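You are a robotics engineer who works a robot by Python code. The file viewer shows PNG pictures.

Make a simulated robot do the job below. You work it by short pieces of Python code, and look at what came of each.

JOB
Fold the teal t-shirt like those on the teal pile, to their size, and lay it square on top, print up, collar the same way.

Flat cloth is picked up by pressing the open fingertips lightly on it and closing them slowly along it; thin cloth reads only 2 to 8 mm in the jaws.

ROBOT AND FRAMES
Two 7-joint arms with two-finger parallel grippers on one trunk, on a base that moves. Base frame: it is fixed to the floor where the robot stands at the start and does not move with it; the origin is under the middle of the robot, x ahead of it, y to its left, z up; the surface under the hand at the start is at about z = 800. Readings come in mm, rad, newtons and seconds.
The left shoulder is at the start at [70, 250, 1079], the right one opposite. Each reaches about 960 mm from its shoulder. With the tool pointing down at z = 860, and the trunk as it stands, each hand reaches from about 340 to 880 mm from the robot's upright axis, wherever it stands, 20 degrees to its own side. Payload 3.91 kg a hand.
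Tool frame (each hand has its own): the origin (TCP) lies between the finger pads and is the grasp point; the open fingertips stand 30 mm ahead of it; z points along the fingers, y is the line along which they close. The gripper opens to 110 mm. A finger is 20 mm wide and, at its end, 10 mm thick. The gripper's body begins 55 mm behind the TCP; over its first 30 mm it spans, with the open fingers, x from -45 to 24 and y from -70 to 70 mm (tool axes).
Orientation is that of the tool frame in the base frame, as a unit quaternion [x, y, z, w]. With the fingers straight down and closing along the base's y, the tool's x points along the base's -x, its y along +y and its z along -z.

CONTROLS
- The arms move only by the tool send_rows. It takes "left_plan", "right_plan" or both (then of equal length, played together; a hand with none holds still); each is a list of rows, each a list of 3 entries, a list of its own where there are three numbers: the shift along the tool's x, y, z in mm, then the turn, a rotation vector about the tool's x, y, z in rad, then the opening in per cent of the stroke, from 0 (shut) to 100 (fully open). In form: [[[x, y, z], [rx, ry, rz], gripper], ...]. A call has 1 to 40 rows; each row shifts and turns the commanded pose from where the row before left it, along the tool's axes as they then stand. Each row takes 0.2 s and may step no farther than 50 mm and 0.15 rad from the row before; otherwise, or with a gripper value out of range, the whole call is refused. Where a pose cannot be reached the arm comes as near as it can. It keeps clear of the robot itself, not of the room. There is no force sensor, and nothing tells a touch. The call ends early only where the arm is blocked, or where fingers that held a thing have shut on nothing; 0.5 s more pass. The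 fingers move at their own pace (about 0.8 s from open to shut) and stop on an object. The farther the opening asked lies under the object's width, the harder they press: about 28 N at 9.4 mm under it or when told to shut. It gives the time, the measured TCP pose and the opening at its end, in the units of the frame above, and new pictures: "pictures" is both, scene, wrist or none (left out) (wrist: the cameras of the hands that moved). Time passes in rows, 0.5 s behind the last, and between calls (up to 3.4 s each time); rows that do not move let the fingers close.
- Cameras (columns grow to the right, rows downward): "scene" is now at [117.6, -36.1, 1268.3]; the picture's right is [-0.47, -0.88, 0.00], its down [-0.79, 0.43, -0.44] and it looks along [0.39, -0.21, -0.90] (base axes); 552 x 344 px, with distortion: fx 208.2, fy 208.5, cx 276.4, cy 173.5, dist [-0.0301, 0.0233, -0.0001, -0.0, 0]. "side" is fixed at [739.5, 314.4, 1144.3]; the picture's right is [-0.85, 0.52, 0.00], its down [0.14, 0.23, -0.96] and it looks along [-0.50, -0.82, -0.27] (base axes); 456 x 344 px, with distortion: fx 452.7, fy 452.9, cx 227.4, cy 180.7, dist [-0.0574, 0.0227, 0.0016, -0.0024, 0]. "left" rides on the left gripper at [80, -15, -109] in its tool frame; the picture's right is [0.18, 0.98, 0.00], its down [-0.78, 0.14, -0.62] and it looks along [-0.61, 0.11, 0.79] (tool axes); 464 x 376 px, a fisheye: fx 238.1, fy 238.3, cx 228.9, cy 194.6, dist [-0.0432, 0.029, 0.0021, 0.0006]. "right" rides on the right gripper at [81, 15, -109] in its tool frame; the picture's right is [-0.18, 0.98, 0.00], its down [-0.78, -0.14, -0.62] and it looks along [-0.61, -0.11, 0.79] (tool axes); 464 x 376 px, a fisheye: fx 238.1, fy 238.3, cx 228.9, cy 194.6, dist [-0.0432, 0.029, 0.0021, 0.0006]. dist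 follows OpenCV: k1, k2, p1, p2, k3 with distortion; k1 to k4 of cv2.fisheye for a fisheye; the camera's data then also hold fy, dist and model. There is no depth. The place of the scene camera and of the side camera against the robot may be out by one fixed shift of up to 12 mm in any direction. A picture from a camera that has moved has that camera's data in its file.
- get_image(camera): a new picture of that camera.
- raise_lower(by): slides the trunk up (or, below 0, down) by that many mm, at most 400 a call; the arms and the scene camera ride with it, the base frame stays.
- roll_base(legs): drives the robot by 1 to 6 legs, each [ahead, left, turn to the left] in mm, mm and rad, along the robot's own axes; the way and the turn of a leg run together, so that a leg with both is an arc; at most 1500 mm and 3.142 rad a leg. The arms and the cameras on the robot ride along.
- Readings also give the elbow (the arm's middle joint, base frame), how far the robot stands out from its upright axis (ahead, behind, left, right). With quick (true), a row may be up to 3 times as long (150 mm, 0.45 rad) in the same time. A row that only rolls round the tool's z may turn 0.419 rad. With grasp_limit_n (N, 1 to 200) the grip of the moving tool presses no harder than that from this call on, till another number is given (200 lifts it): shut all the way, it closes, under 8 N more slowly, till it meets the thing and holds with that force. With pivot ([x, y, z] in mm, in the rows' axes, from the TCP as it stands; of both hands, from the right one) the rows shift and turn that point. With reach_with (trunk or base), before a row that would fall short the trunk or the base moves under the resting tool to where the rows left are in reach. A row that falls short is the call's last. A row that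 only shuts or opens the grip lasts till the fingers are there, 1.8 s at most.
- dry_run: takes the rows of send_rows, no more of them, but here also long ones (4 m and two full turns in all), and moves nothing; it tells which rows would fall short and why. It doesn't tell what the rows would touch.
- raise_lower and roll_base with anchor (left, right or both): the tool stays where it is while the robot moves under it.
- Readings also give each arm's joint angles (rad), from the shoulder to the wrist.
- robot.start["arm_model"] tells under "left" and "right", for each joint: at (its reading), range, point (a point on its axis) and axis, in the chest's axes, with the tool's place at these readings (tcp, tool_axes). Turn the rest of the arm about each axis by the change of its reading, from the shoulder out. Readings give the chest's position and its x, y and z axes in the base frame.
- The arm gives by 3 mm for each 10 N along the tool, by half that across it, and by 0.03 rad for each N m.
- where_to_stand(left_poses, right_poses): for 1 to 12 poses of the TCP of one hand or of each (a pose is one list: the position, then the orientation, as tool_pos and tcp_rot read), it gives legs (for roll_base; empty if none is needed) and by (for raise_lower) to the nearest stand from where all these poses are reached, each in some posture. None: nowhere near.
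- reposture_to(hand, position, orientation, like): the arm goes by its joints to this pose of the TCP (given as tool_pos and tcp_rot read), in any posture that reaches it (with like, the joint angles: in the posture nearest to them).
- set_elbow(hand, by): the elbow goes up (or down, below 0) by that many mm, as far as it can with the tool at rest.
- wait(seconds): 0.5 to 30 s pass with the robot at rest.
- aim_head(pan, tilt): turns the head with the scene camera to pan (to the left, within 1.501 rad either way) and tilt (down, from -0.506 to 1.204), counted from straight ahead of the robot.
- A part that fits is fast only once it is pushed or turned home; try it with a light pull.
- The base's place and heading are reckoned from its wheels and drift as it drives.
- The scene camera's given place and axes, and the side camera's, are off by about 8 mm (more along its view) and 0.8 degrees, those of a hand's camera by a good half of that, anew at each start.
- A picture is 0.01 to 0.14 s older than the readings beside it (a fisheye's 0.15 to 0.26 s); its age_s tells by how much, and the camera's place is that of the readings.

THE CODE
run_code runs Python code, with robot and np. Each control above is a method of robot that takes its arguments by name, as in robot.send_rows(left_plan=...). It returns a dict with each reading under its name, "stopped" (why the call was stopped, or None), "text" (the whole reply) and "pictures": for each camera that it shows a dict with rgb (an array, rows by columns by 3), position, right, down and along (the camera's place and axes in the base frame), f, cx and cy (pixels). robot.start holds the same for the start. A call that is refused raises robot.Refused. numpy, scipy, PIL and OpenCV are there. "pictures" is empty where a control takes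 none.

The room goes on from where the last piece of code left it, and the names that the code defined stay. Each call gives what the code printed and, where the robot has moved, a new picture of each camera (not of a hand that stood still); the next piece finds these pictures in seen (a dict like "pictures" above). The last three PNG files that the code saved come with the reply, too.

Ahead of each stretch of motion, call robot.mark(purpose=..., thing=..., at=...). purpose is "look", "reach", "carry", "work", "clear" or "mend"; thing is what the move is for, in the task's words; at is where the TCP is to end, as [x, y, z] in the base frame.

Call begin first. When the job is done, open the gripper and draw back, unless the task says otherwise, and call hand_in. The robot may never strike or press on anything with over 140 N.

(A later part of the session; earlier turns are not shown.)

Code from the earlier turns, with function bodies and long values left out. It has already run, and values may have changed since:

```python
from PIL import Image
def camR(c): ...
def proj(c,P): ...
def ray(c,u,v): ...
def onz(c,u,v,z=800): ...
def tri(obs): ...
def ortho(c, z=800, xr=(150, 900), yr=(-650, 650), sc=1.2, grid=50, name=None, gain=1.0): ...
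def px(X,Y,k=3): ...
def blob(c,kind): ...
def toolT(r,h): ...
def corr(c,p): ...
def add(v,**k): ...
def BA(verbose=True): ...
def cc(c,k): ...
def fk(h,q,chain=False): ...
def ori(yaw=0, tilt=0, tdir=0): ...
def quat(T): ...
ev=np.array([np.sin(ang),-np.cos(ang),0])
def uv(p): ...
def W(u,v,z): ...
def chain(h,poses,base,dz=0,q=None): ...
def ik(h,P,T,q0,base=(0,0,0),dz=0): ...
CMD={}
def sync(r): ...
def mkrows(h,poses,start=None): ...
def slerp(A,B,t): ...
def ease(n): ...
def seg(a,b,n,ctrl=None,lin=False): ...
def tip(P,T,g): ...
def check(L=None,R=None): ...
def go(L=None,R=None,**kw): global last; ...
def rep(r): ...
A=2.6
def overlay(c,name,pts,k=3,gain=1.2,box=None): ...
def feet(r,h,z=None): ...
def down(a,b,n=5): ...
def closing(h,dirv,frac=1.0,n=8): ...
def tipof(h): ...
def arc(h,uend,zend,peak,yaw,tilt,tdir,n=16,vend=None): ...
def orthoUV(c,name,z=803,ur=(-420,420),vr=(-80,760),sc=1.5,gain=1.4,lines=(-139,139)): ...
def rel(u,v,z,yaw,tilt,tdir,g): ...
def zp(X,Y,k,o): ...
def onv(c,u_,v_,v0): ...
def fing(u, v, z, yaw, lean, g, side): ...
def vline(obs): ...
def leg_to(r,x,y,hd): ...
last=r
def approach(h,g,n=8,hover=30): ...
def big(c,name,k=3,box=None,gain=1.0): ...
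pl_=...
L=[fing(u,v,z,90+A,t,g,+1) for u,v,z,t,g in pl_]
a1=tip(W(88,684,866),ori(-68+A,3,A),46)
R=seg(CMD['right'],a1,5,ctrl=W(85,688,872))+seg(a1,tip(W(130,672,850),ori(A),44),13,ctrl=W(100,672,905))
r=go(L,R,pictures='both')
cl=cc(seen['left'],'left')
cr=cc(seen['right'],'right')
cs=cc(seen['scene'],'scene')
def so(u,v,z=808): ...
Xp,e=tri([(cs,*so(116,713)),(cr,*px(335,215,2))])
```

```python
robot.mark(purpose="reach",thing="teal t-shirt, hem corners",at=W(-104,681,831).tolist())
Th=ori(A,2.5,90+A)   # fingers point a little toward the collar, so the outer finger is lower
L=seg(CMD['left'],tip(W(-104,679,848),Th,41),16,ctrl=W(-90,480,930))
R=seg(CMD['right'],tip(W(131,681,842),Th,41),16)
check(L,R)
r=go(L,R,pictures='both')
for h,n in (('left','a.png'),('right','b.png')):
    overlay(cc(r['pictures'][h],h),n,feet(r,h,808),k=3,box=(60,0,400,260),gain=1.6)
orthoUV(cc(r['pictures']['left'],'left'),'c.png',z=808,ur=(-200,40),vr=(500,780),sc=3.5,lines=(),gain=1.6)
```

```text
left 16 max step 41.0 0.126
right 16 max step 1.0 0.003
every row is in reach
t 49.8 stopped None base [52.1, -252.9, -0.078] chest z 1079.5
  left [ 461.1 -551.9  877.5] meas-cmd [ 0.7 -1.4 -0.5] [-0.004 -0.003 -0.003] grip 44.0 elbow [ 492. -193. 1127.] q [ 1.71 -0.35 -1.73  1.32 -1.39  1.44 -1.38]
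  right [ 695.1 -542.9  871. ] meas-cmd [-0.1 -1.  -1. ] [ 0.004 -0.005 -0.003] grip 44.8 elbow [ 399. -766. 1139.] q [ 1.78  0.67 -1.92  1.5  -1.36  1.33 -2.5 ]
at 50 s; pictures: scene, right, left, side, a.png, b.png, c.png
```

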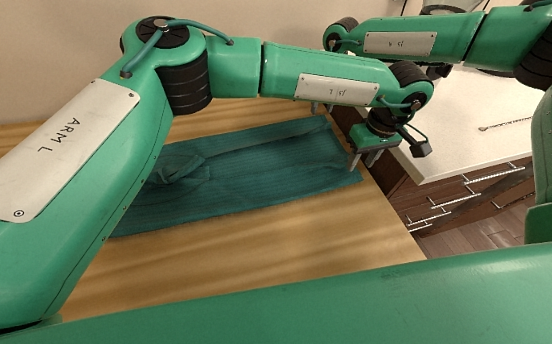

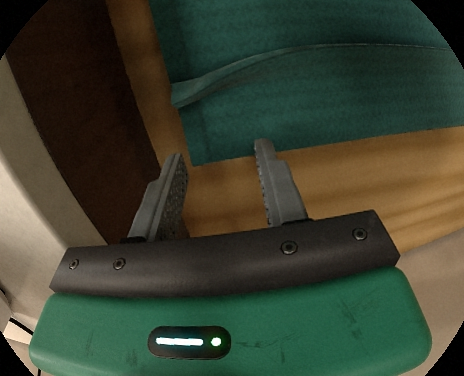

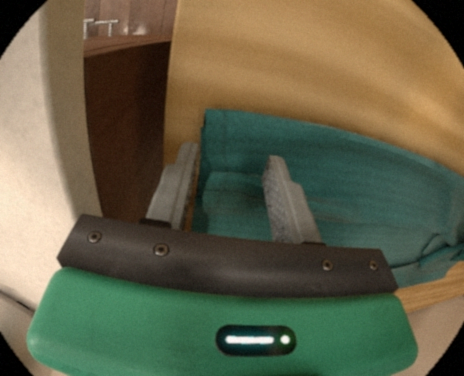

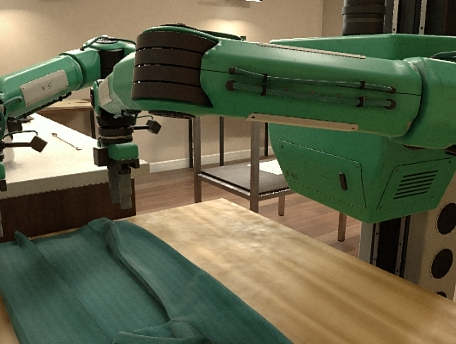

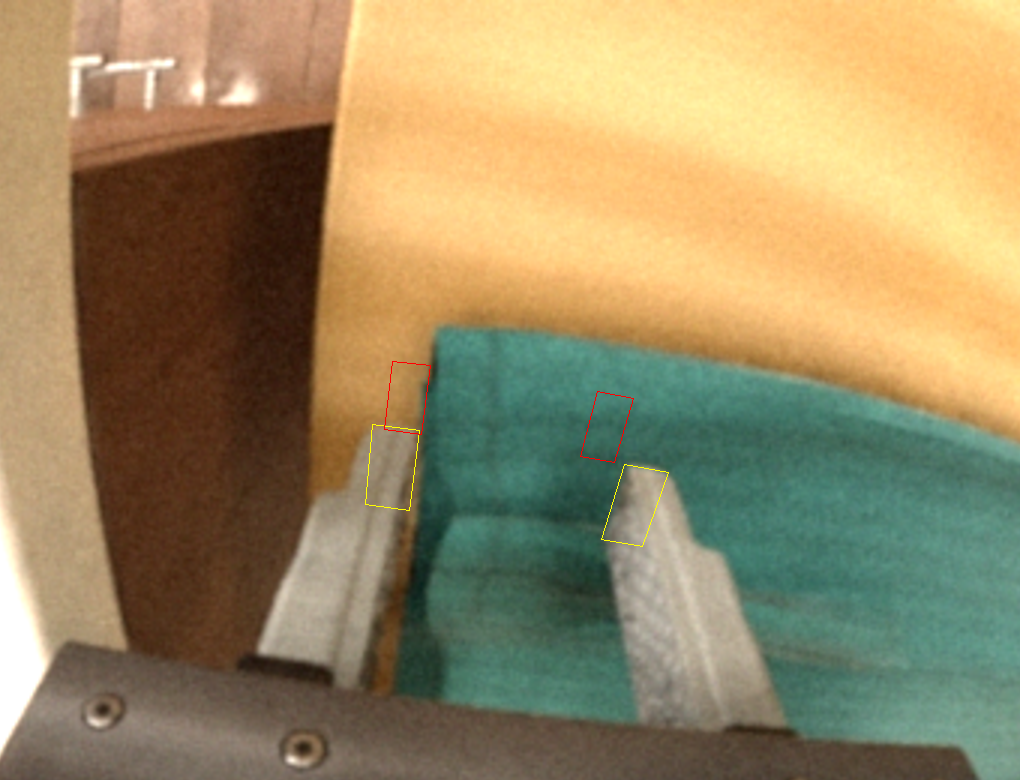

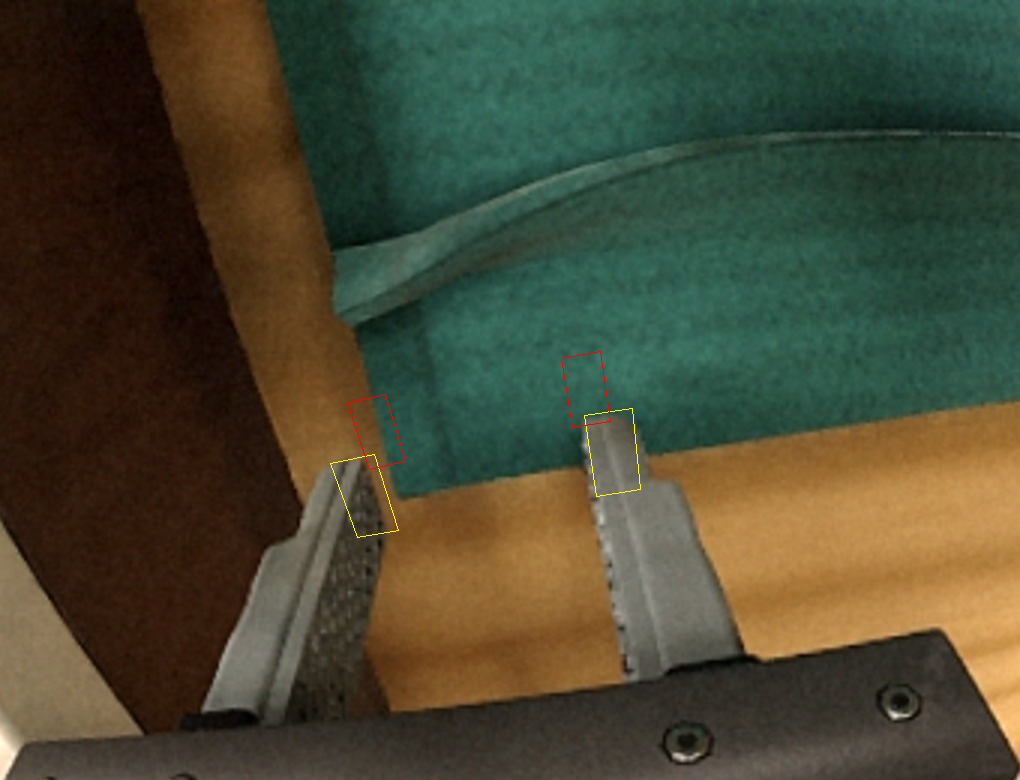

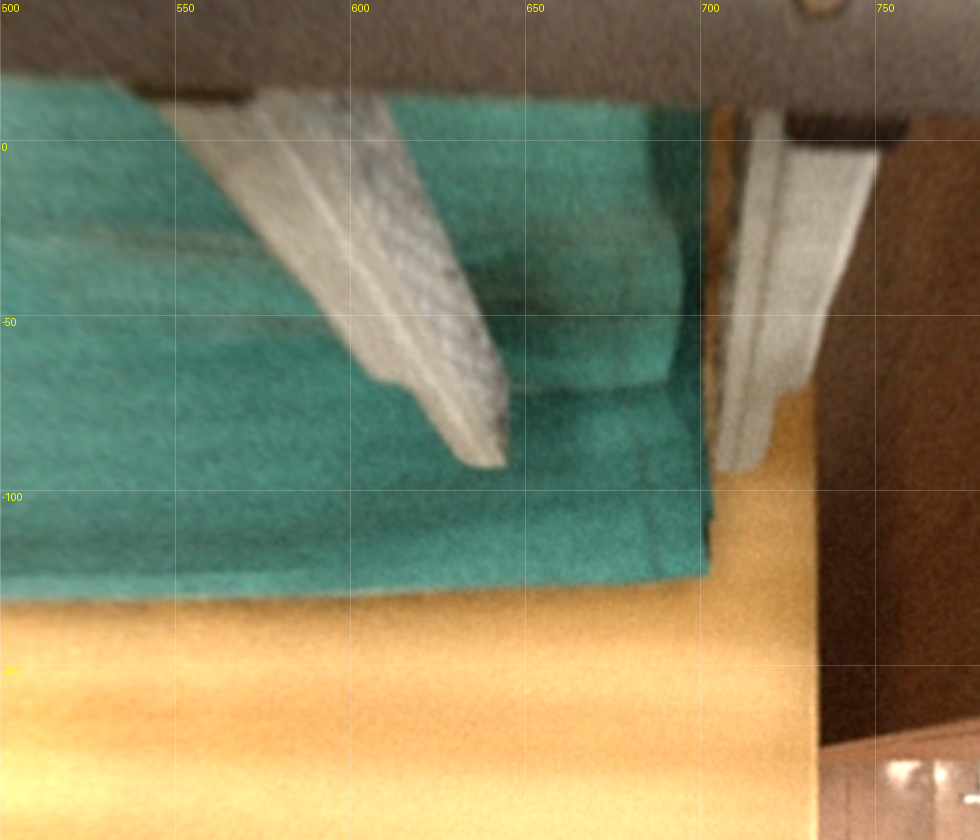

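```python
gL=tip(W(-105,672.5,801),Th,41);gR=tip(W(132,679,801.5),Th,41)
r=go(down(CMD['left'],gL),down(CMD['right'],gR),pictures='wrist')
for h,n in (('left','a.png'),('right','b.png')):
    overlay(cc(r['pictures'][h],h),n,feet(r,h),k=4,box=(120,80,350,260),gain=1.6)
dzs=[r[h+'_tool_pos'][2]-CMD[h][0][2] for h in ('left','right')];print(dzs)
```

```text
t 51.1 stopped None base [52.0, -252.9, -0.078] chest z 1079.3
  left [ 459.5 -545.1  833.7] meas-cmd [ 0.4 -1.   2.7] [-0.008 -0.005 -0.003] grip 44.0 elbow [ 496. -190. 1104.] q [ 1.65 -0.34 -1.79  1.34 -1.44  1.38 -1.36]
  right [ 696.2 -540.3  835.3] meas-cmd [ 0.1 -0.5  3.8] [ 0.003 -0.009 -0.002] grip 44.8 elbow [ 405. -761. 1125.] q [ 1.73  0.66 -1.96  1.48 -1.38  1.26 -2.5 ]
[np.float64(2.7285533525442816), np.float64(3.8285533525441906)]
at 51 s; pictures: scene, right, left, side, a.png, b.png
```

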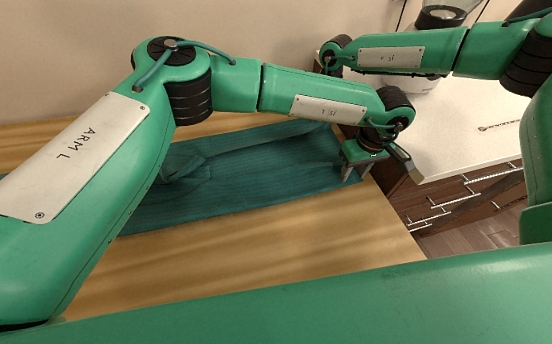

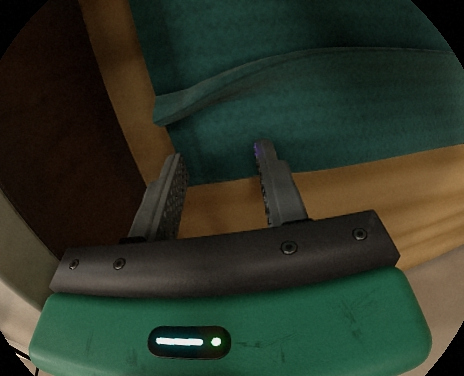

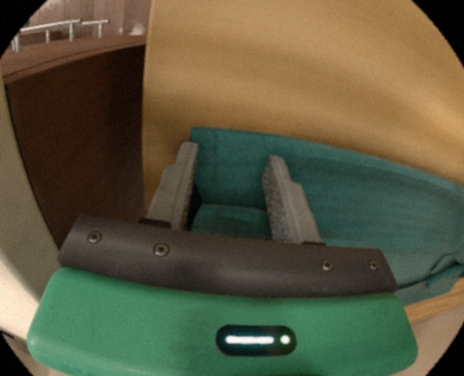

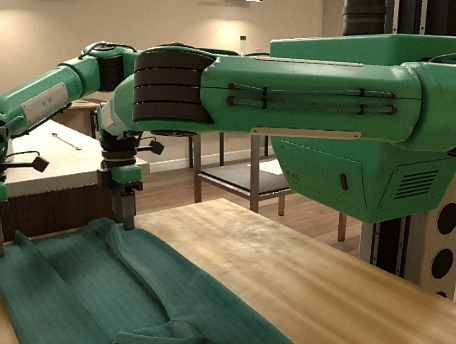

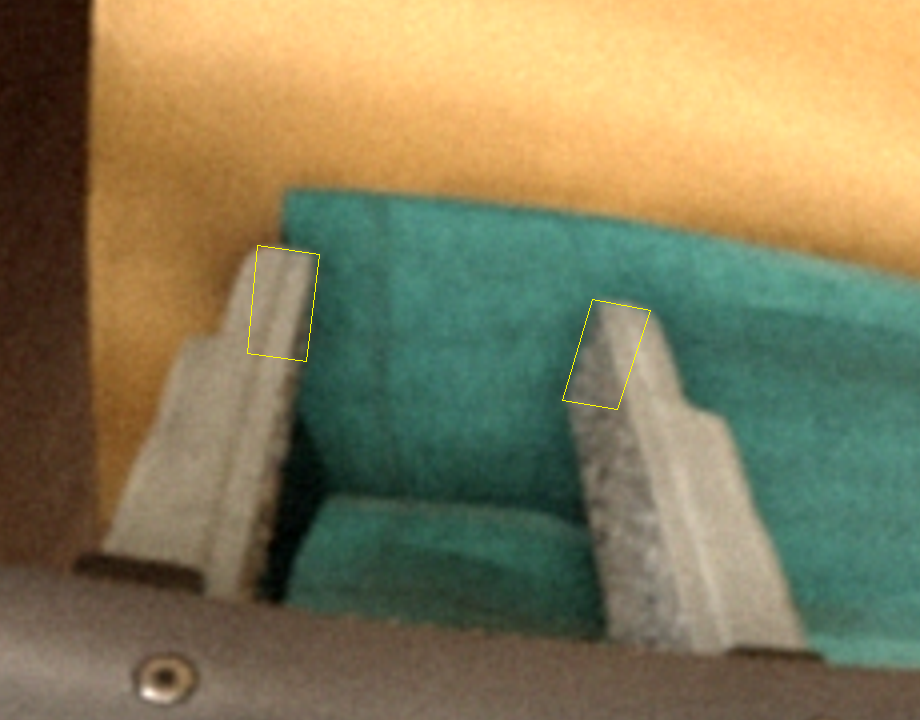

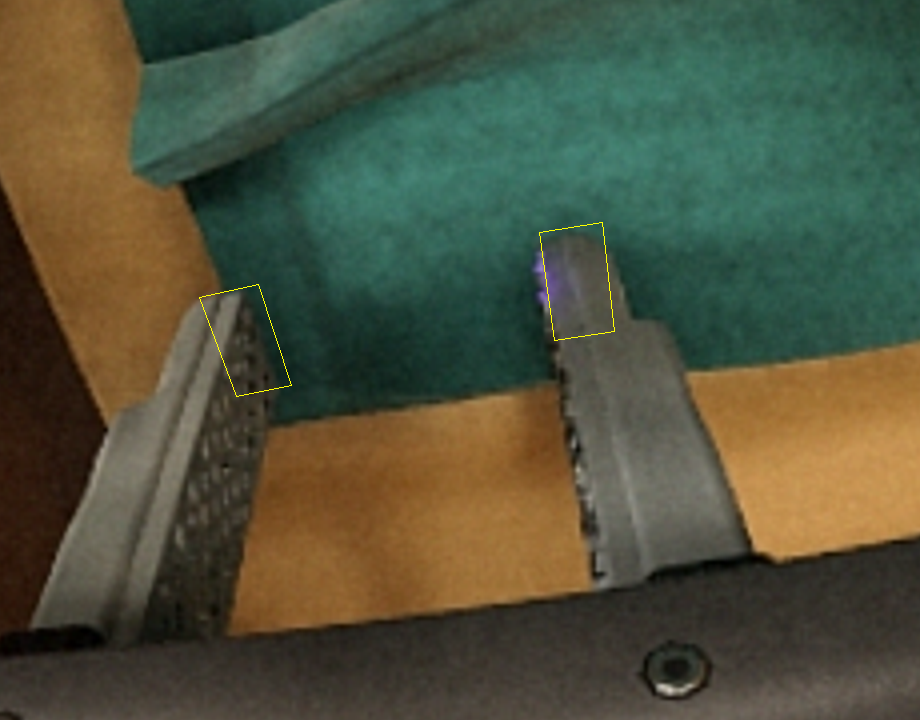

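```python
def closing2(h,dirv,Tend,n=7,dz=0):
    out=closing(h,dirv,n=n);T0=CMD[h][1];res=[]
    for i,(p,T,g) in enumerate(out):
        k=min(1,(i+1)/4);res.append(tip(p+30*T0[:,2]+np.array([0,0,dz*k]),slerp(T0,Tend,k),g))
    return res
r=go(closing2('left',-ev,ori(A),dz=0.5),closing2('right',-ev,ori(A),dz=1),pictures='wrist')
big(r['pictures']['left'],'a.png',3,box=(80,0,400,260),gain=1.6);big(r['pictures']['right'],'b.png',3,box=(80,0,400,260),gain=1.8)
print(uv(tipof('left')),uv(tipof('right')))
```

```text
t 52.9 stopped None base [52.1, -252.9, -0.078] chest z 1075.6
  left [ 458.6 -524.4  833.2] meas-cmd [ 0.5 -2.2  1.7] [ 0.    -0.004 -0.005] grip 2.2 elbow [ 506. -166. 1111.] q [ 1.68 -0.28 -1.8   1.44 -1.44  1.33 -1.33]
  right [ 695.4 -520.   834.6] meas-cmd [ 0.3 -2.   2.1] [ 0.    -0.002 -0.003] grip 5.0 elbow [ 417. -746. 1127.] q [ 1.74  0.61 -1.97  1.49 -1.4   1.29 -2.44]
[-105.  652.] [132.  658.5]
at 53 s; pictures: scene, right, left, side, a.png, b.png
```

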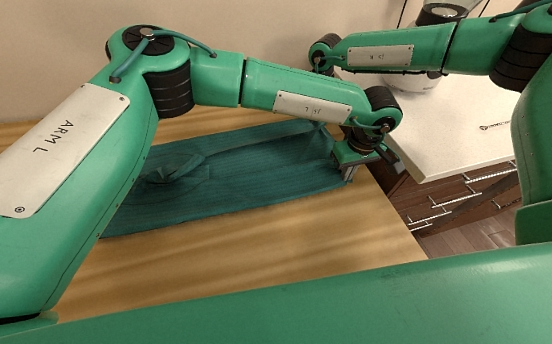

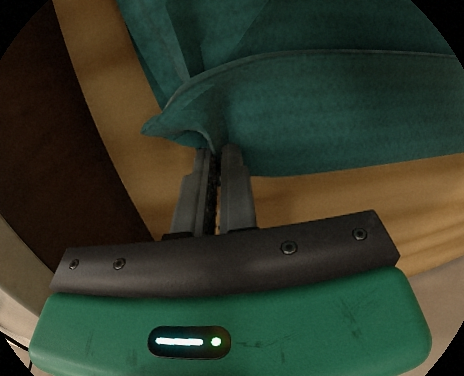

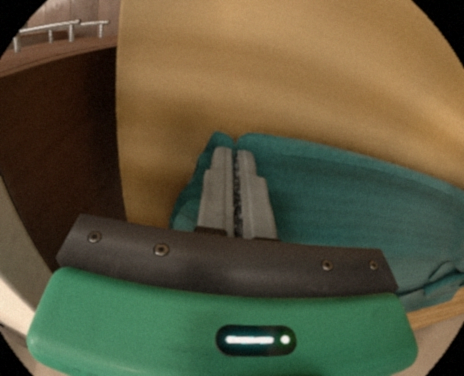

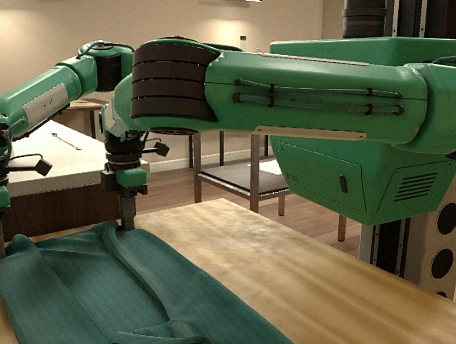

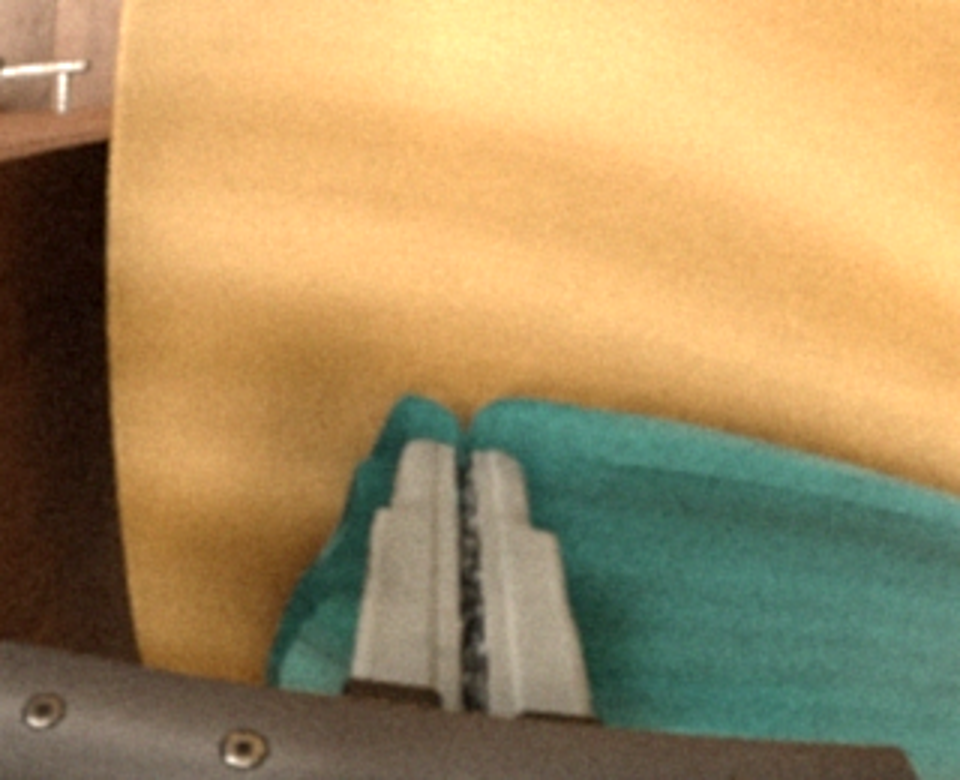

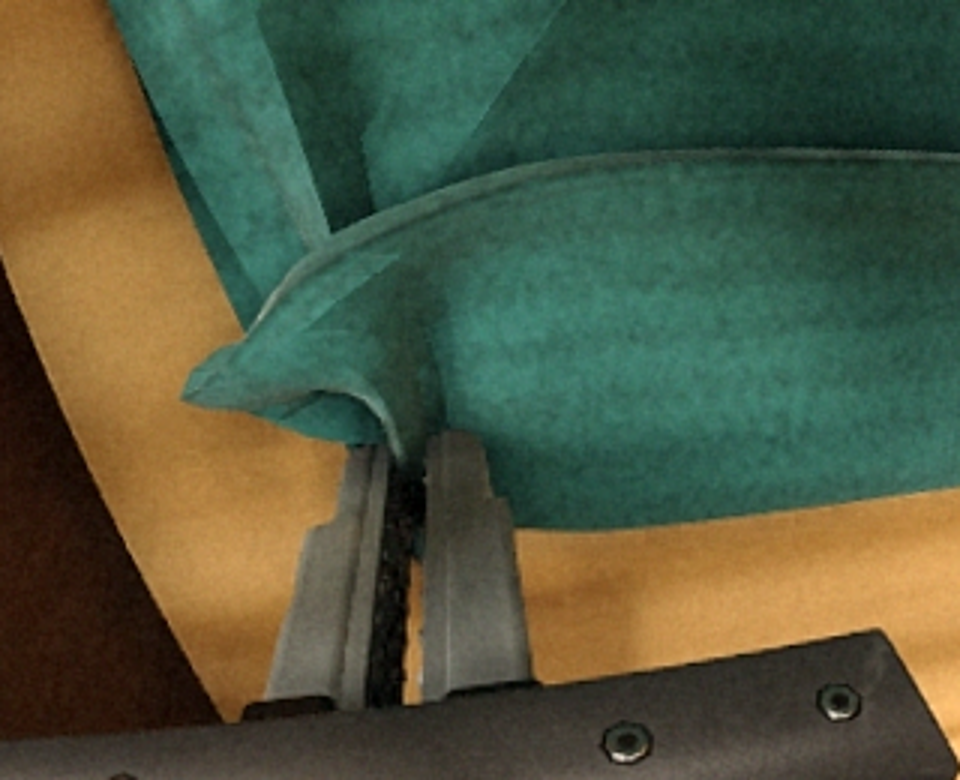

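```python
orthoUV(cc(seen['scene'],'scene'),'c.png',z=808,ur=(-250,320),lines=(-131,146))
robot.mark(purpose="work",thing="teal t-shirt, hem up to the collar",at=W(-105,90,860).tolist())
pts=[(-1,808),(-3,822),(-8,842),(-15,864),(-24,884)]
L=[tip(W(-105,652+dv,z),ori(A),0) for dv,z in pts];R=[tip(W(132,658.5+dv,z),ori(A),0) for dv,z in pts]
r=go(L,R,pictures='both')
big(r['pictures']['left'],'a.png',2,gain=1.6);big(r['pictures']['right'],'b.png',2,gain=1.8)
```

```text
t 54.6 stopped None base [52.0, -252.9, -0.078] chest z 1078.9
  left [ 457.4 -500.2  914.6] meas-cmd [ 0.4 -1.9  0.6] [ 0.002  0.    -0.003] grip 2.2 elbow [ 511. -137. 1159.] q [ 1.78 -0.2  -1.69  1.53 -1.36  1.42 -1.32]
  right [ 693.6 -495.3  913.9] meas-cmd [-0.4 -1.2 -0.1] [-0.002 -0.    -0.001] grip 4.8 elbow [ 416. -737. 1165.] q [ 1.84  0.58 -1.92  1.5  -1.33  1.4  -2.4 ]
at 55 s; pictures: scene, right, left, side, c.png, a.png, b.png
```

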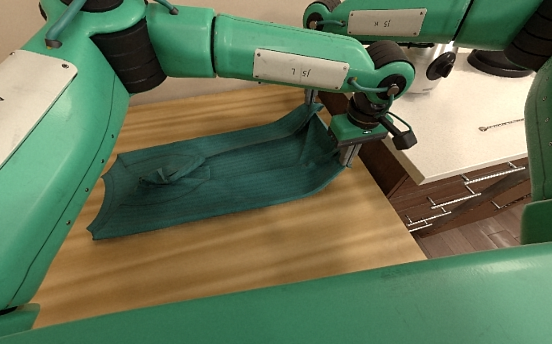

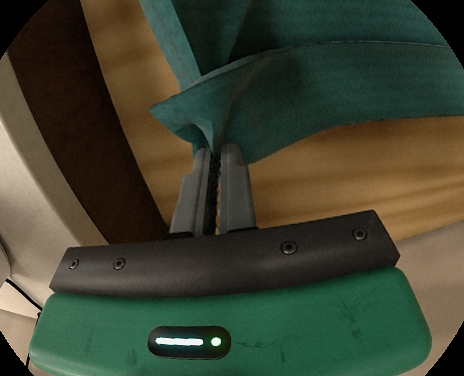

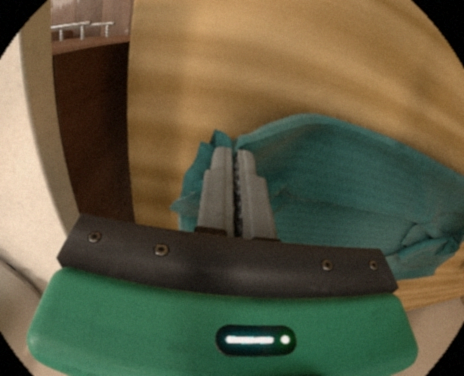

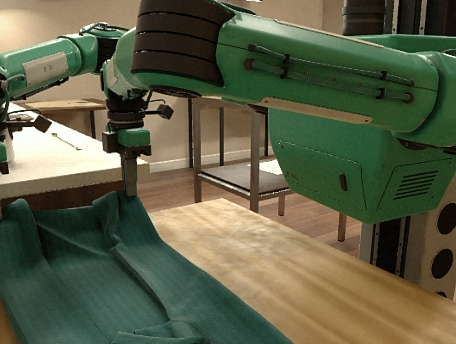

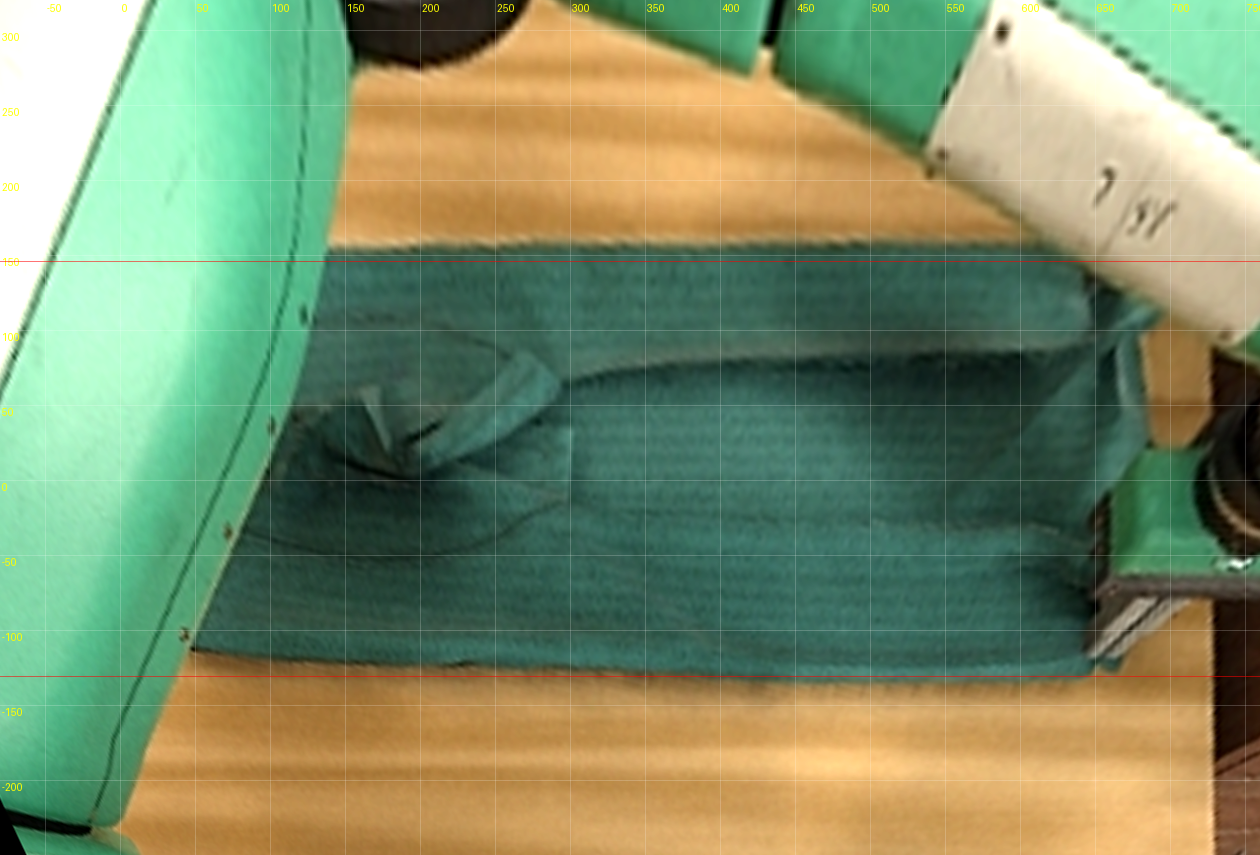

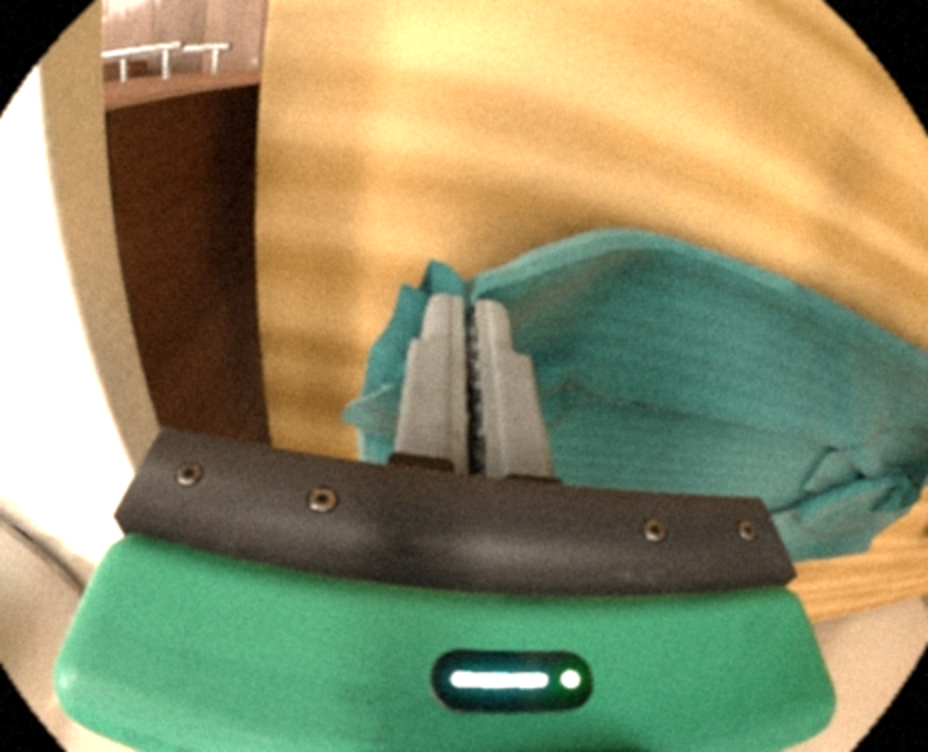

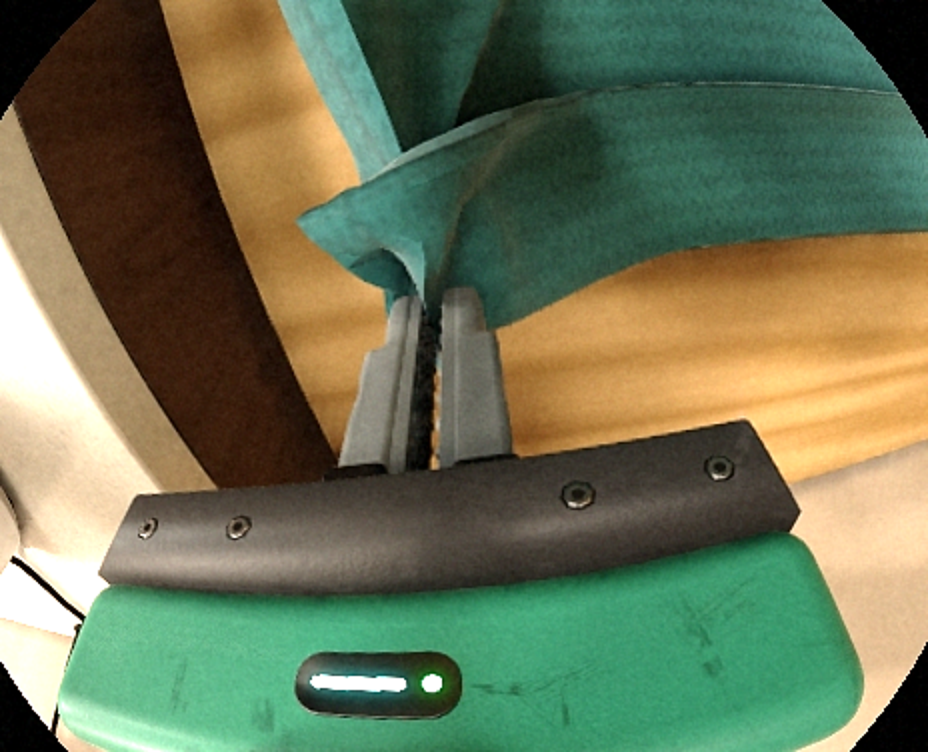

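```python
a=CMD['left'];b=CMD['right']
L=seg(a,tip(W(-107,524,996),ori(A),0),7,ctrl=W(-106,595,1000));R=seg(b,tip(W(134,530.5,996),ori(A),0),7,ctrl=W(133,601.5,1000))
r=go(L,R,pictures='none')
bx,by,bh=r['robot x, y, heading'];dv=-ev*275
off={h:toolT(r,h)[0]-CMD[h][0] for h in ('left','right')}
r=robot.roll_base(legs=[leg_to(r,bx+dv[0],by+dv[1],bh)]);last=r
sync(r);rep(r)
print(uv(tipof('left')),uv(tipof('right')),tipof('left')[2],tipof('right')[2])
Rg=r
```

```text
t 58.2 stopped None base [52.0, -252.9, -0.078] chest z 1078.5
  left [ 451.1 -396.  1026.3] meas-cmd [ 0.8 -1.5  0.3] [ 0.002  0.    -0.003] grip 2.2 elbow [ 515.  -31. 1218.] q [ 1.92  0.07 -1.53  1.79 -1.22  1.56 -1.29]
  right [ 691.9 -391.9 1025.8] meas-cmd [ 0.6 -1.8 -0.2] [ 0.006 -0.002 -0.003] grip 4.5 elbow [ 438. -666. 1223.] q [ 1.97  0.38 -1.83  1.4  -1.19  1.53 -2.3 ]
t 60.8 stopped None base [40.0, 32.7, -0.081] chest z 1078.6
  left [ 442.4 -110.1 1026.3] meas-cmd [0. 0. 0.] [0. 0. 0.] grip 2.2 elbow [ 507.  254. 1218.] q [ 1.92  0.07 -1.53  1.79 -1.22  1.56 -1.29]
  right [ 683.  -105.4 1026.4] meas-cmd [0. 0. 0.] [0. 0. 0.] grip 4.5 elbow [ 430. -380. 1223.] q [ 1.98  0.38 -1.83  1.4  -1.19  1.54 -2.3 ]
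[-102.   239.5] [138.6 245.7] 996.3000599759496 996.4000000000001
at 61 s; pictures: scene, right, left, side
```

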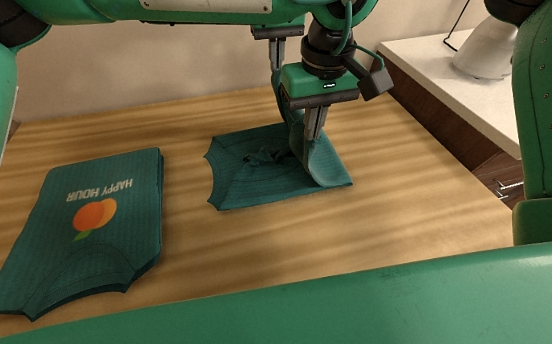

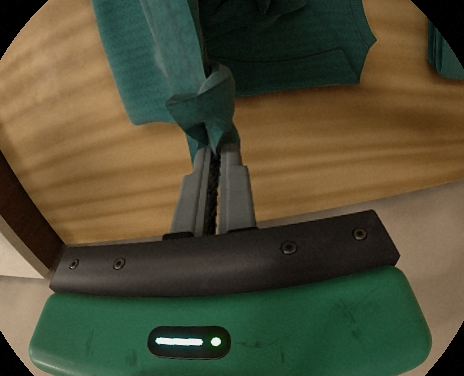

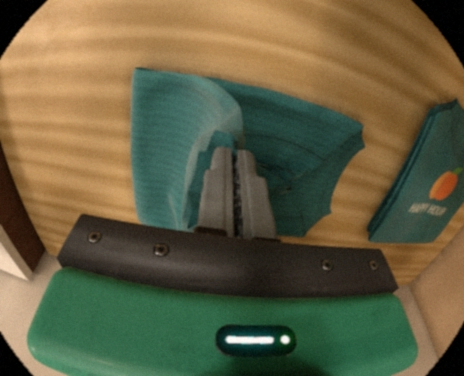

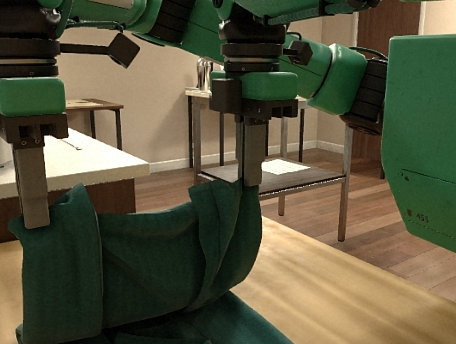

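```python
cl=cc(seen['left'],'left');cr=cc(seen['right'],'right');cd=cc(seen['side'],'side');cs=cc(seen['scene'],'scene')
S3=seen['scene']
orthoUV(cs,'a.png',z=804,ur=(-300,420),vr=(-450,780),sc=1.2,lines=(-131,146))
orthoUV(cl,'b.png',z=806,ur=(-200,220),vr=(-50,480),sc=2,lines=(-131,146))
orthoUV(cr,'c.png',z=806,ur=(-50,220),vr=(-200,480),sc=2,lines=(-131,146))
print(blob(S3,'peach'), onz(cs,*blob(S3,'peach')[0],830))
```

```text
(array([ 94.1417004 , 209.70040486]), array([ 84, 203,  21,  18, 247], dtype=int32)) [480.07034736 379.7271512  830.        ]
at 61 s; pictures: a.png, b.png, c.png
```

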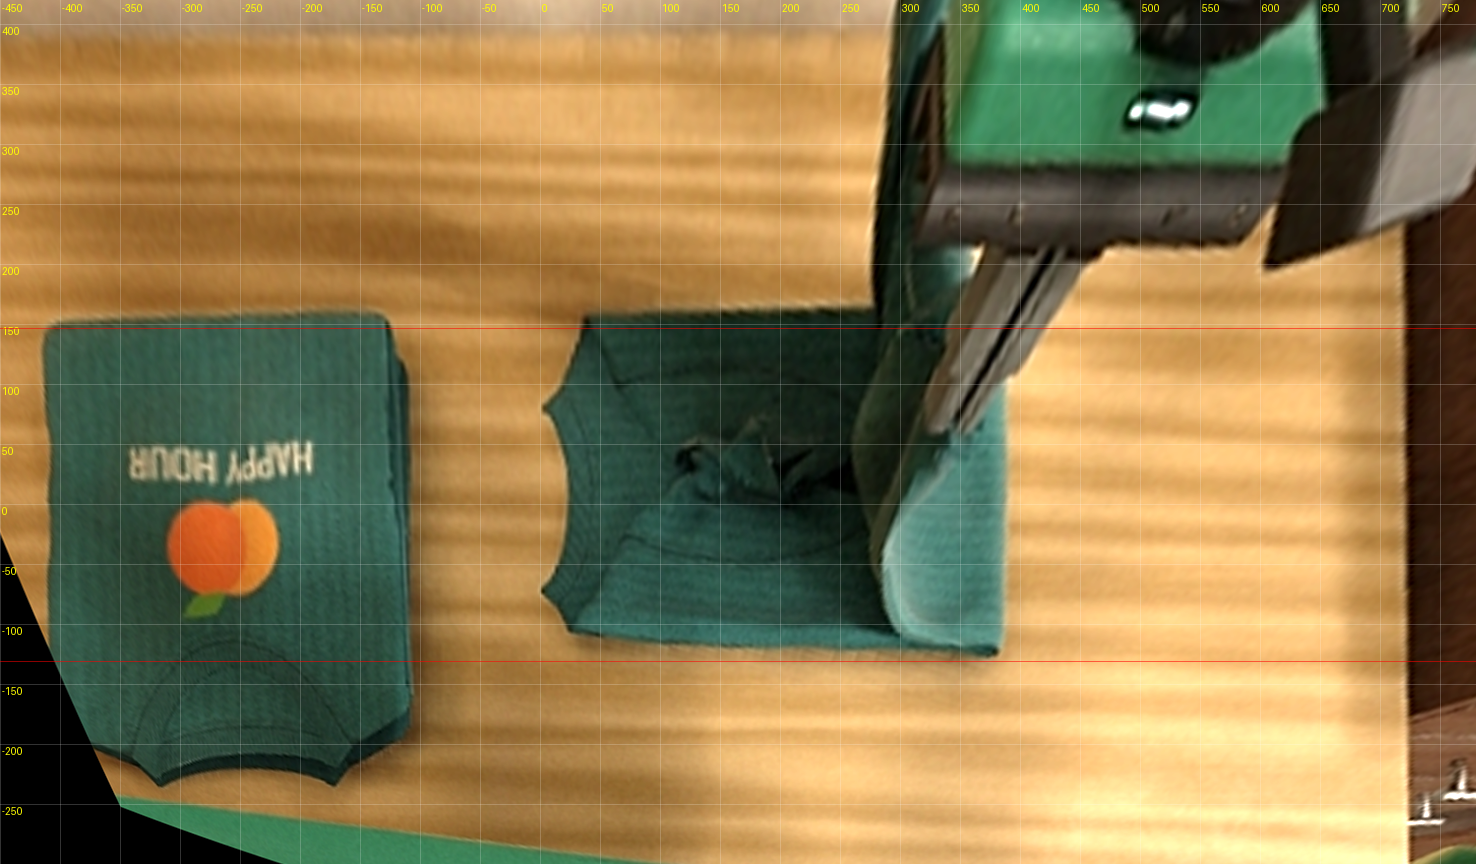

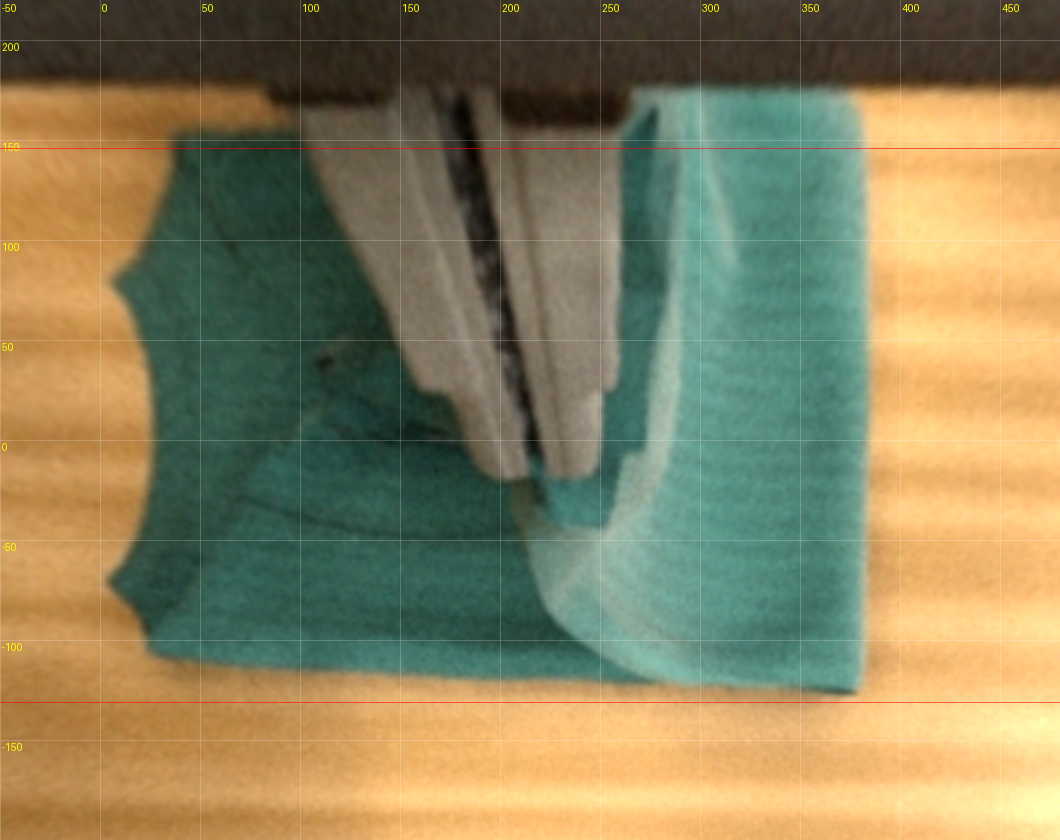

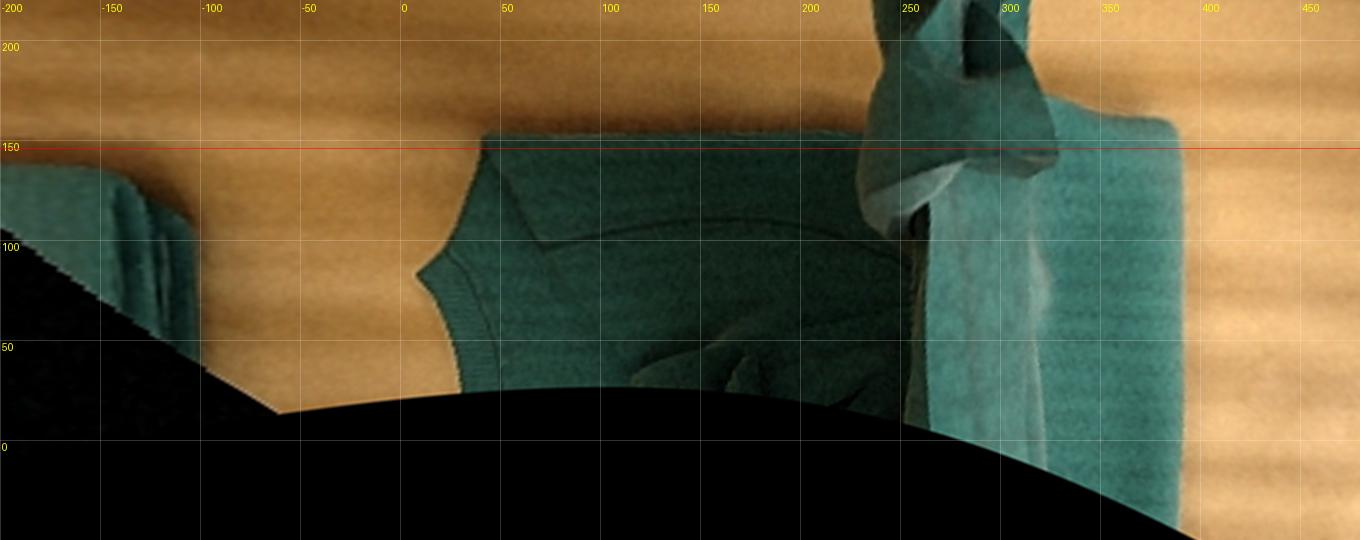

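```python
Te=ori(A,34,-90+A)
L=seg(CMD['left'],tip(W(-101,120,842),Te,0),9,ctrl=W(-101,135,975));R=seg(CMD['right'],tip(W(138,124,842),Te,0),9,ctrl=W(138,140,975))
t=robot.dry_run(left_plan=mkrows('left',L),right_plan=mkrows('right',R))['text'];print(t)
if 'every row' in t:
    r=go(L,R,pictures='both')
    orthoUV(cc(r['pictures']['scene'],'scene'),'a.png',z=810,ur=(-200,220),vr=(-50,480),sc=2,lines=(-131,146))
    orthoUV(cc(r['pictures']['left'],'left'),'b.png',z=812,ur=(-200,220),vr=(-50,480),sc=2,lines=(-131,146))
    orthoUV(cc(r['pictures']['right'],'right'),'c.png',z=812,ur=(-100,220),vr=(-50,480),sc=2,lines=(-131,146))
```

```text
every row is in reach
t 66.9 stopped None base [40.0, 32.6, -0.081] chest z 1078.7
  left [437.6  25.9 866.5] meas-cmd [ 0.4 -0.2 -0.4] [ 0.002  0.001 -0.002] grip 2.2 elbow [ 464.  499. 1048.] q [ 1.48  0.72 -1.65  2.35 -1.86  0.94 -1.33]
  right [675.7  32.8 866.9] meas-cmd [-0.4 -0.1  0. ] [ 0.003 -0.004 -0.002] grip 4.2 elbow [ 478. -154. 1157.] q [ 1.8  -0.2  -2.11  1.09 -1.38  1.69 -2.09]
at 67 s; pictures: scene, right, left, side, a.png, b.png, c.png
```

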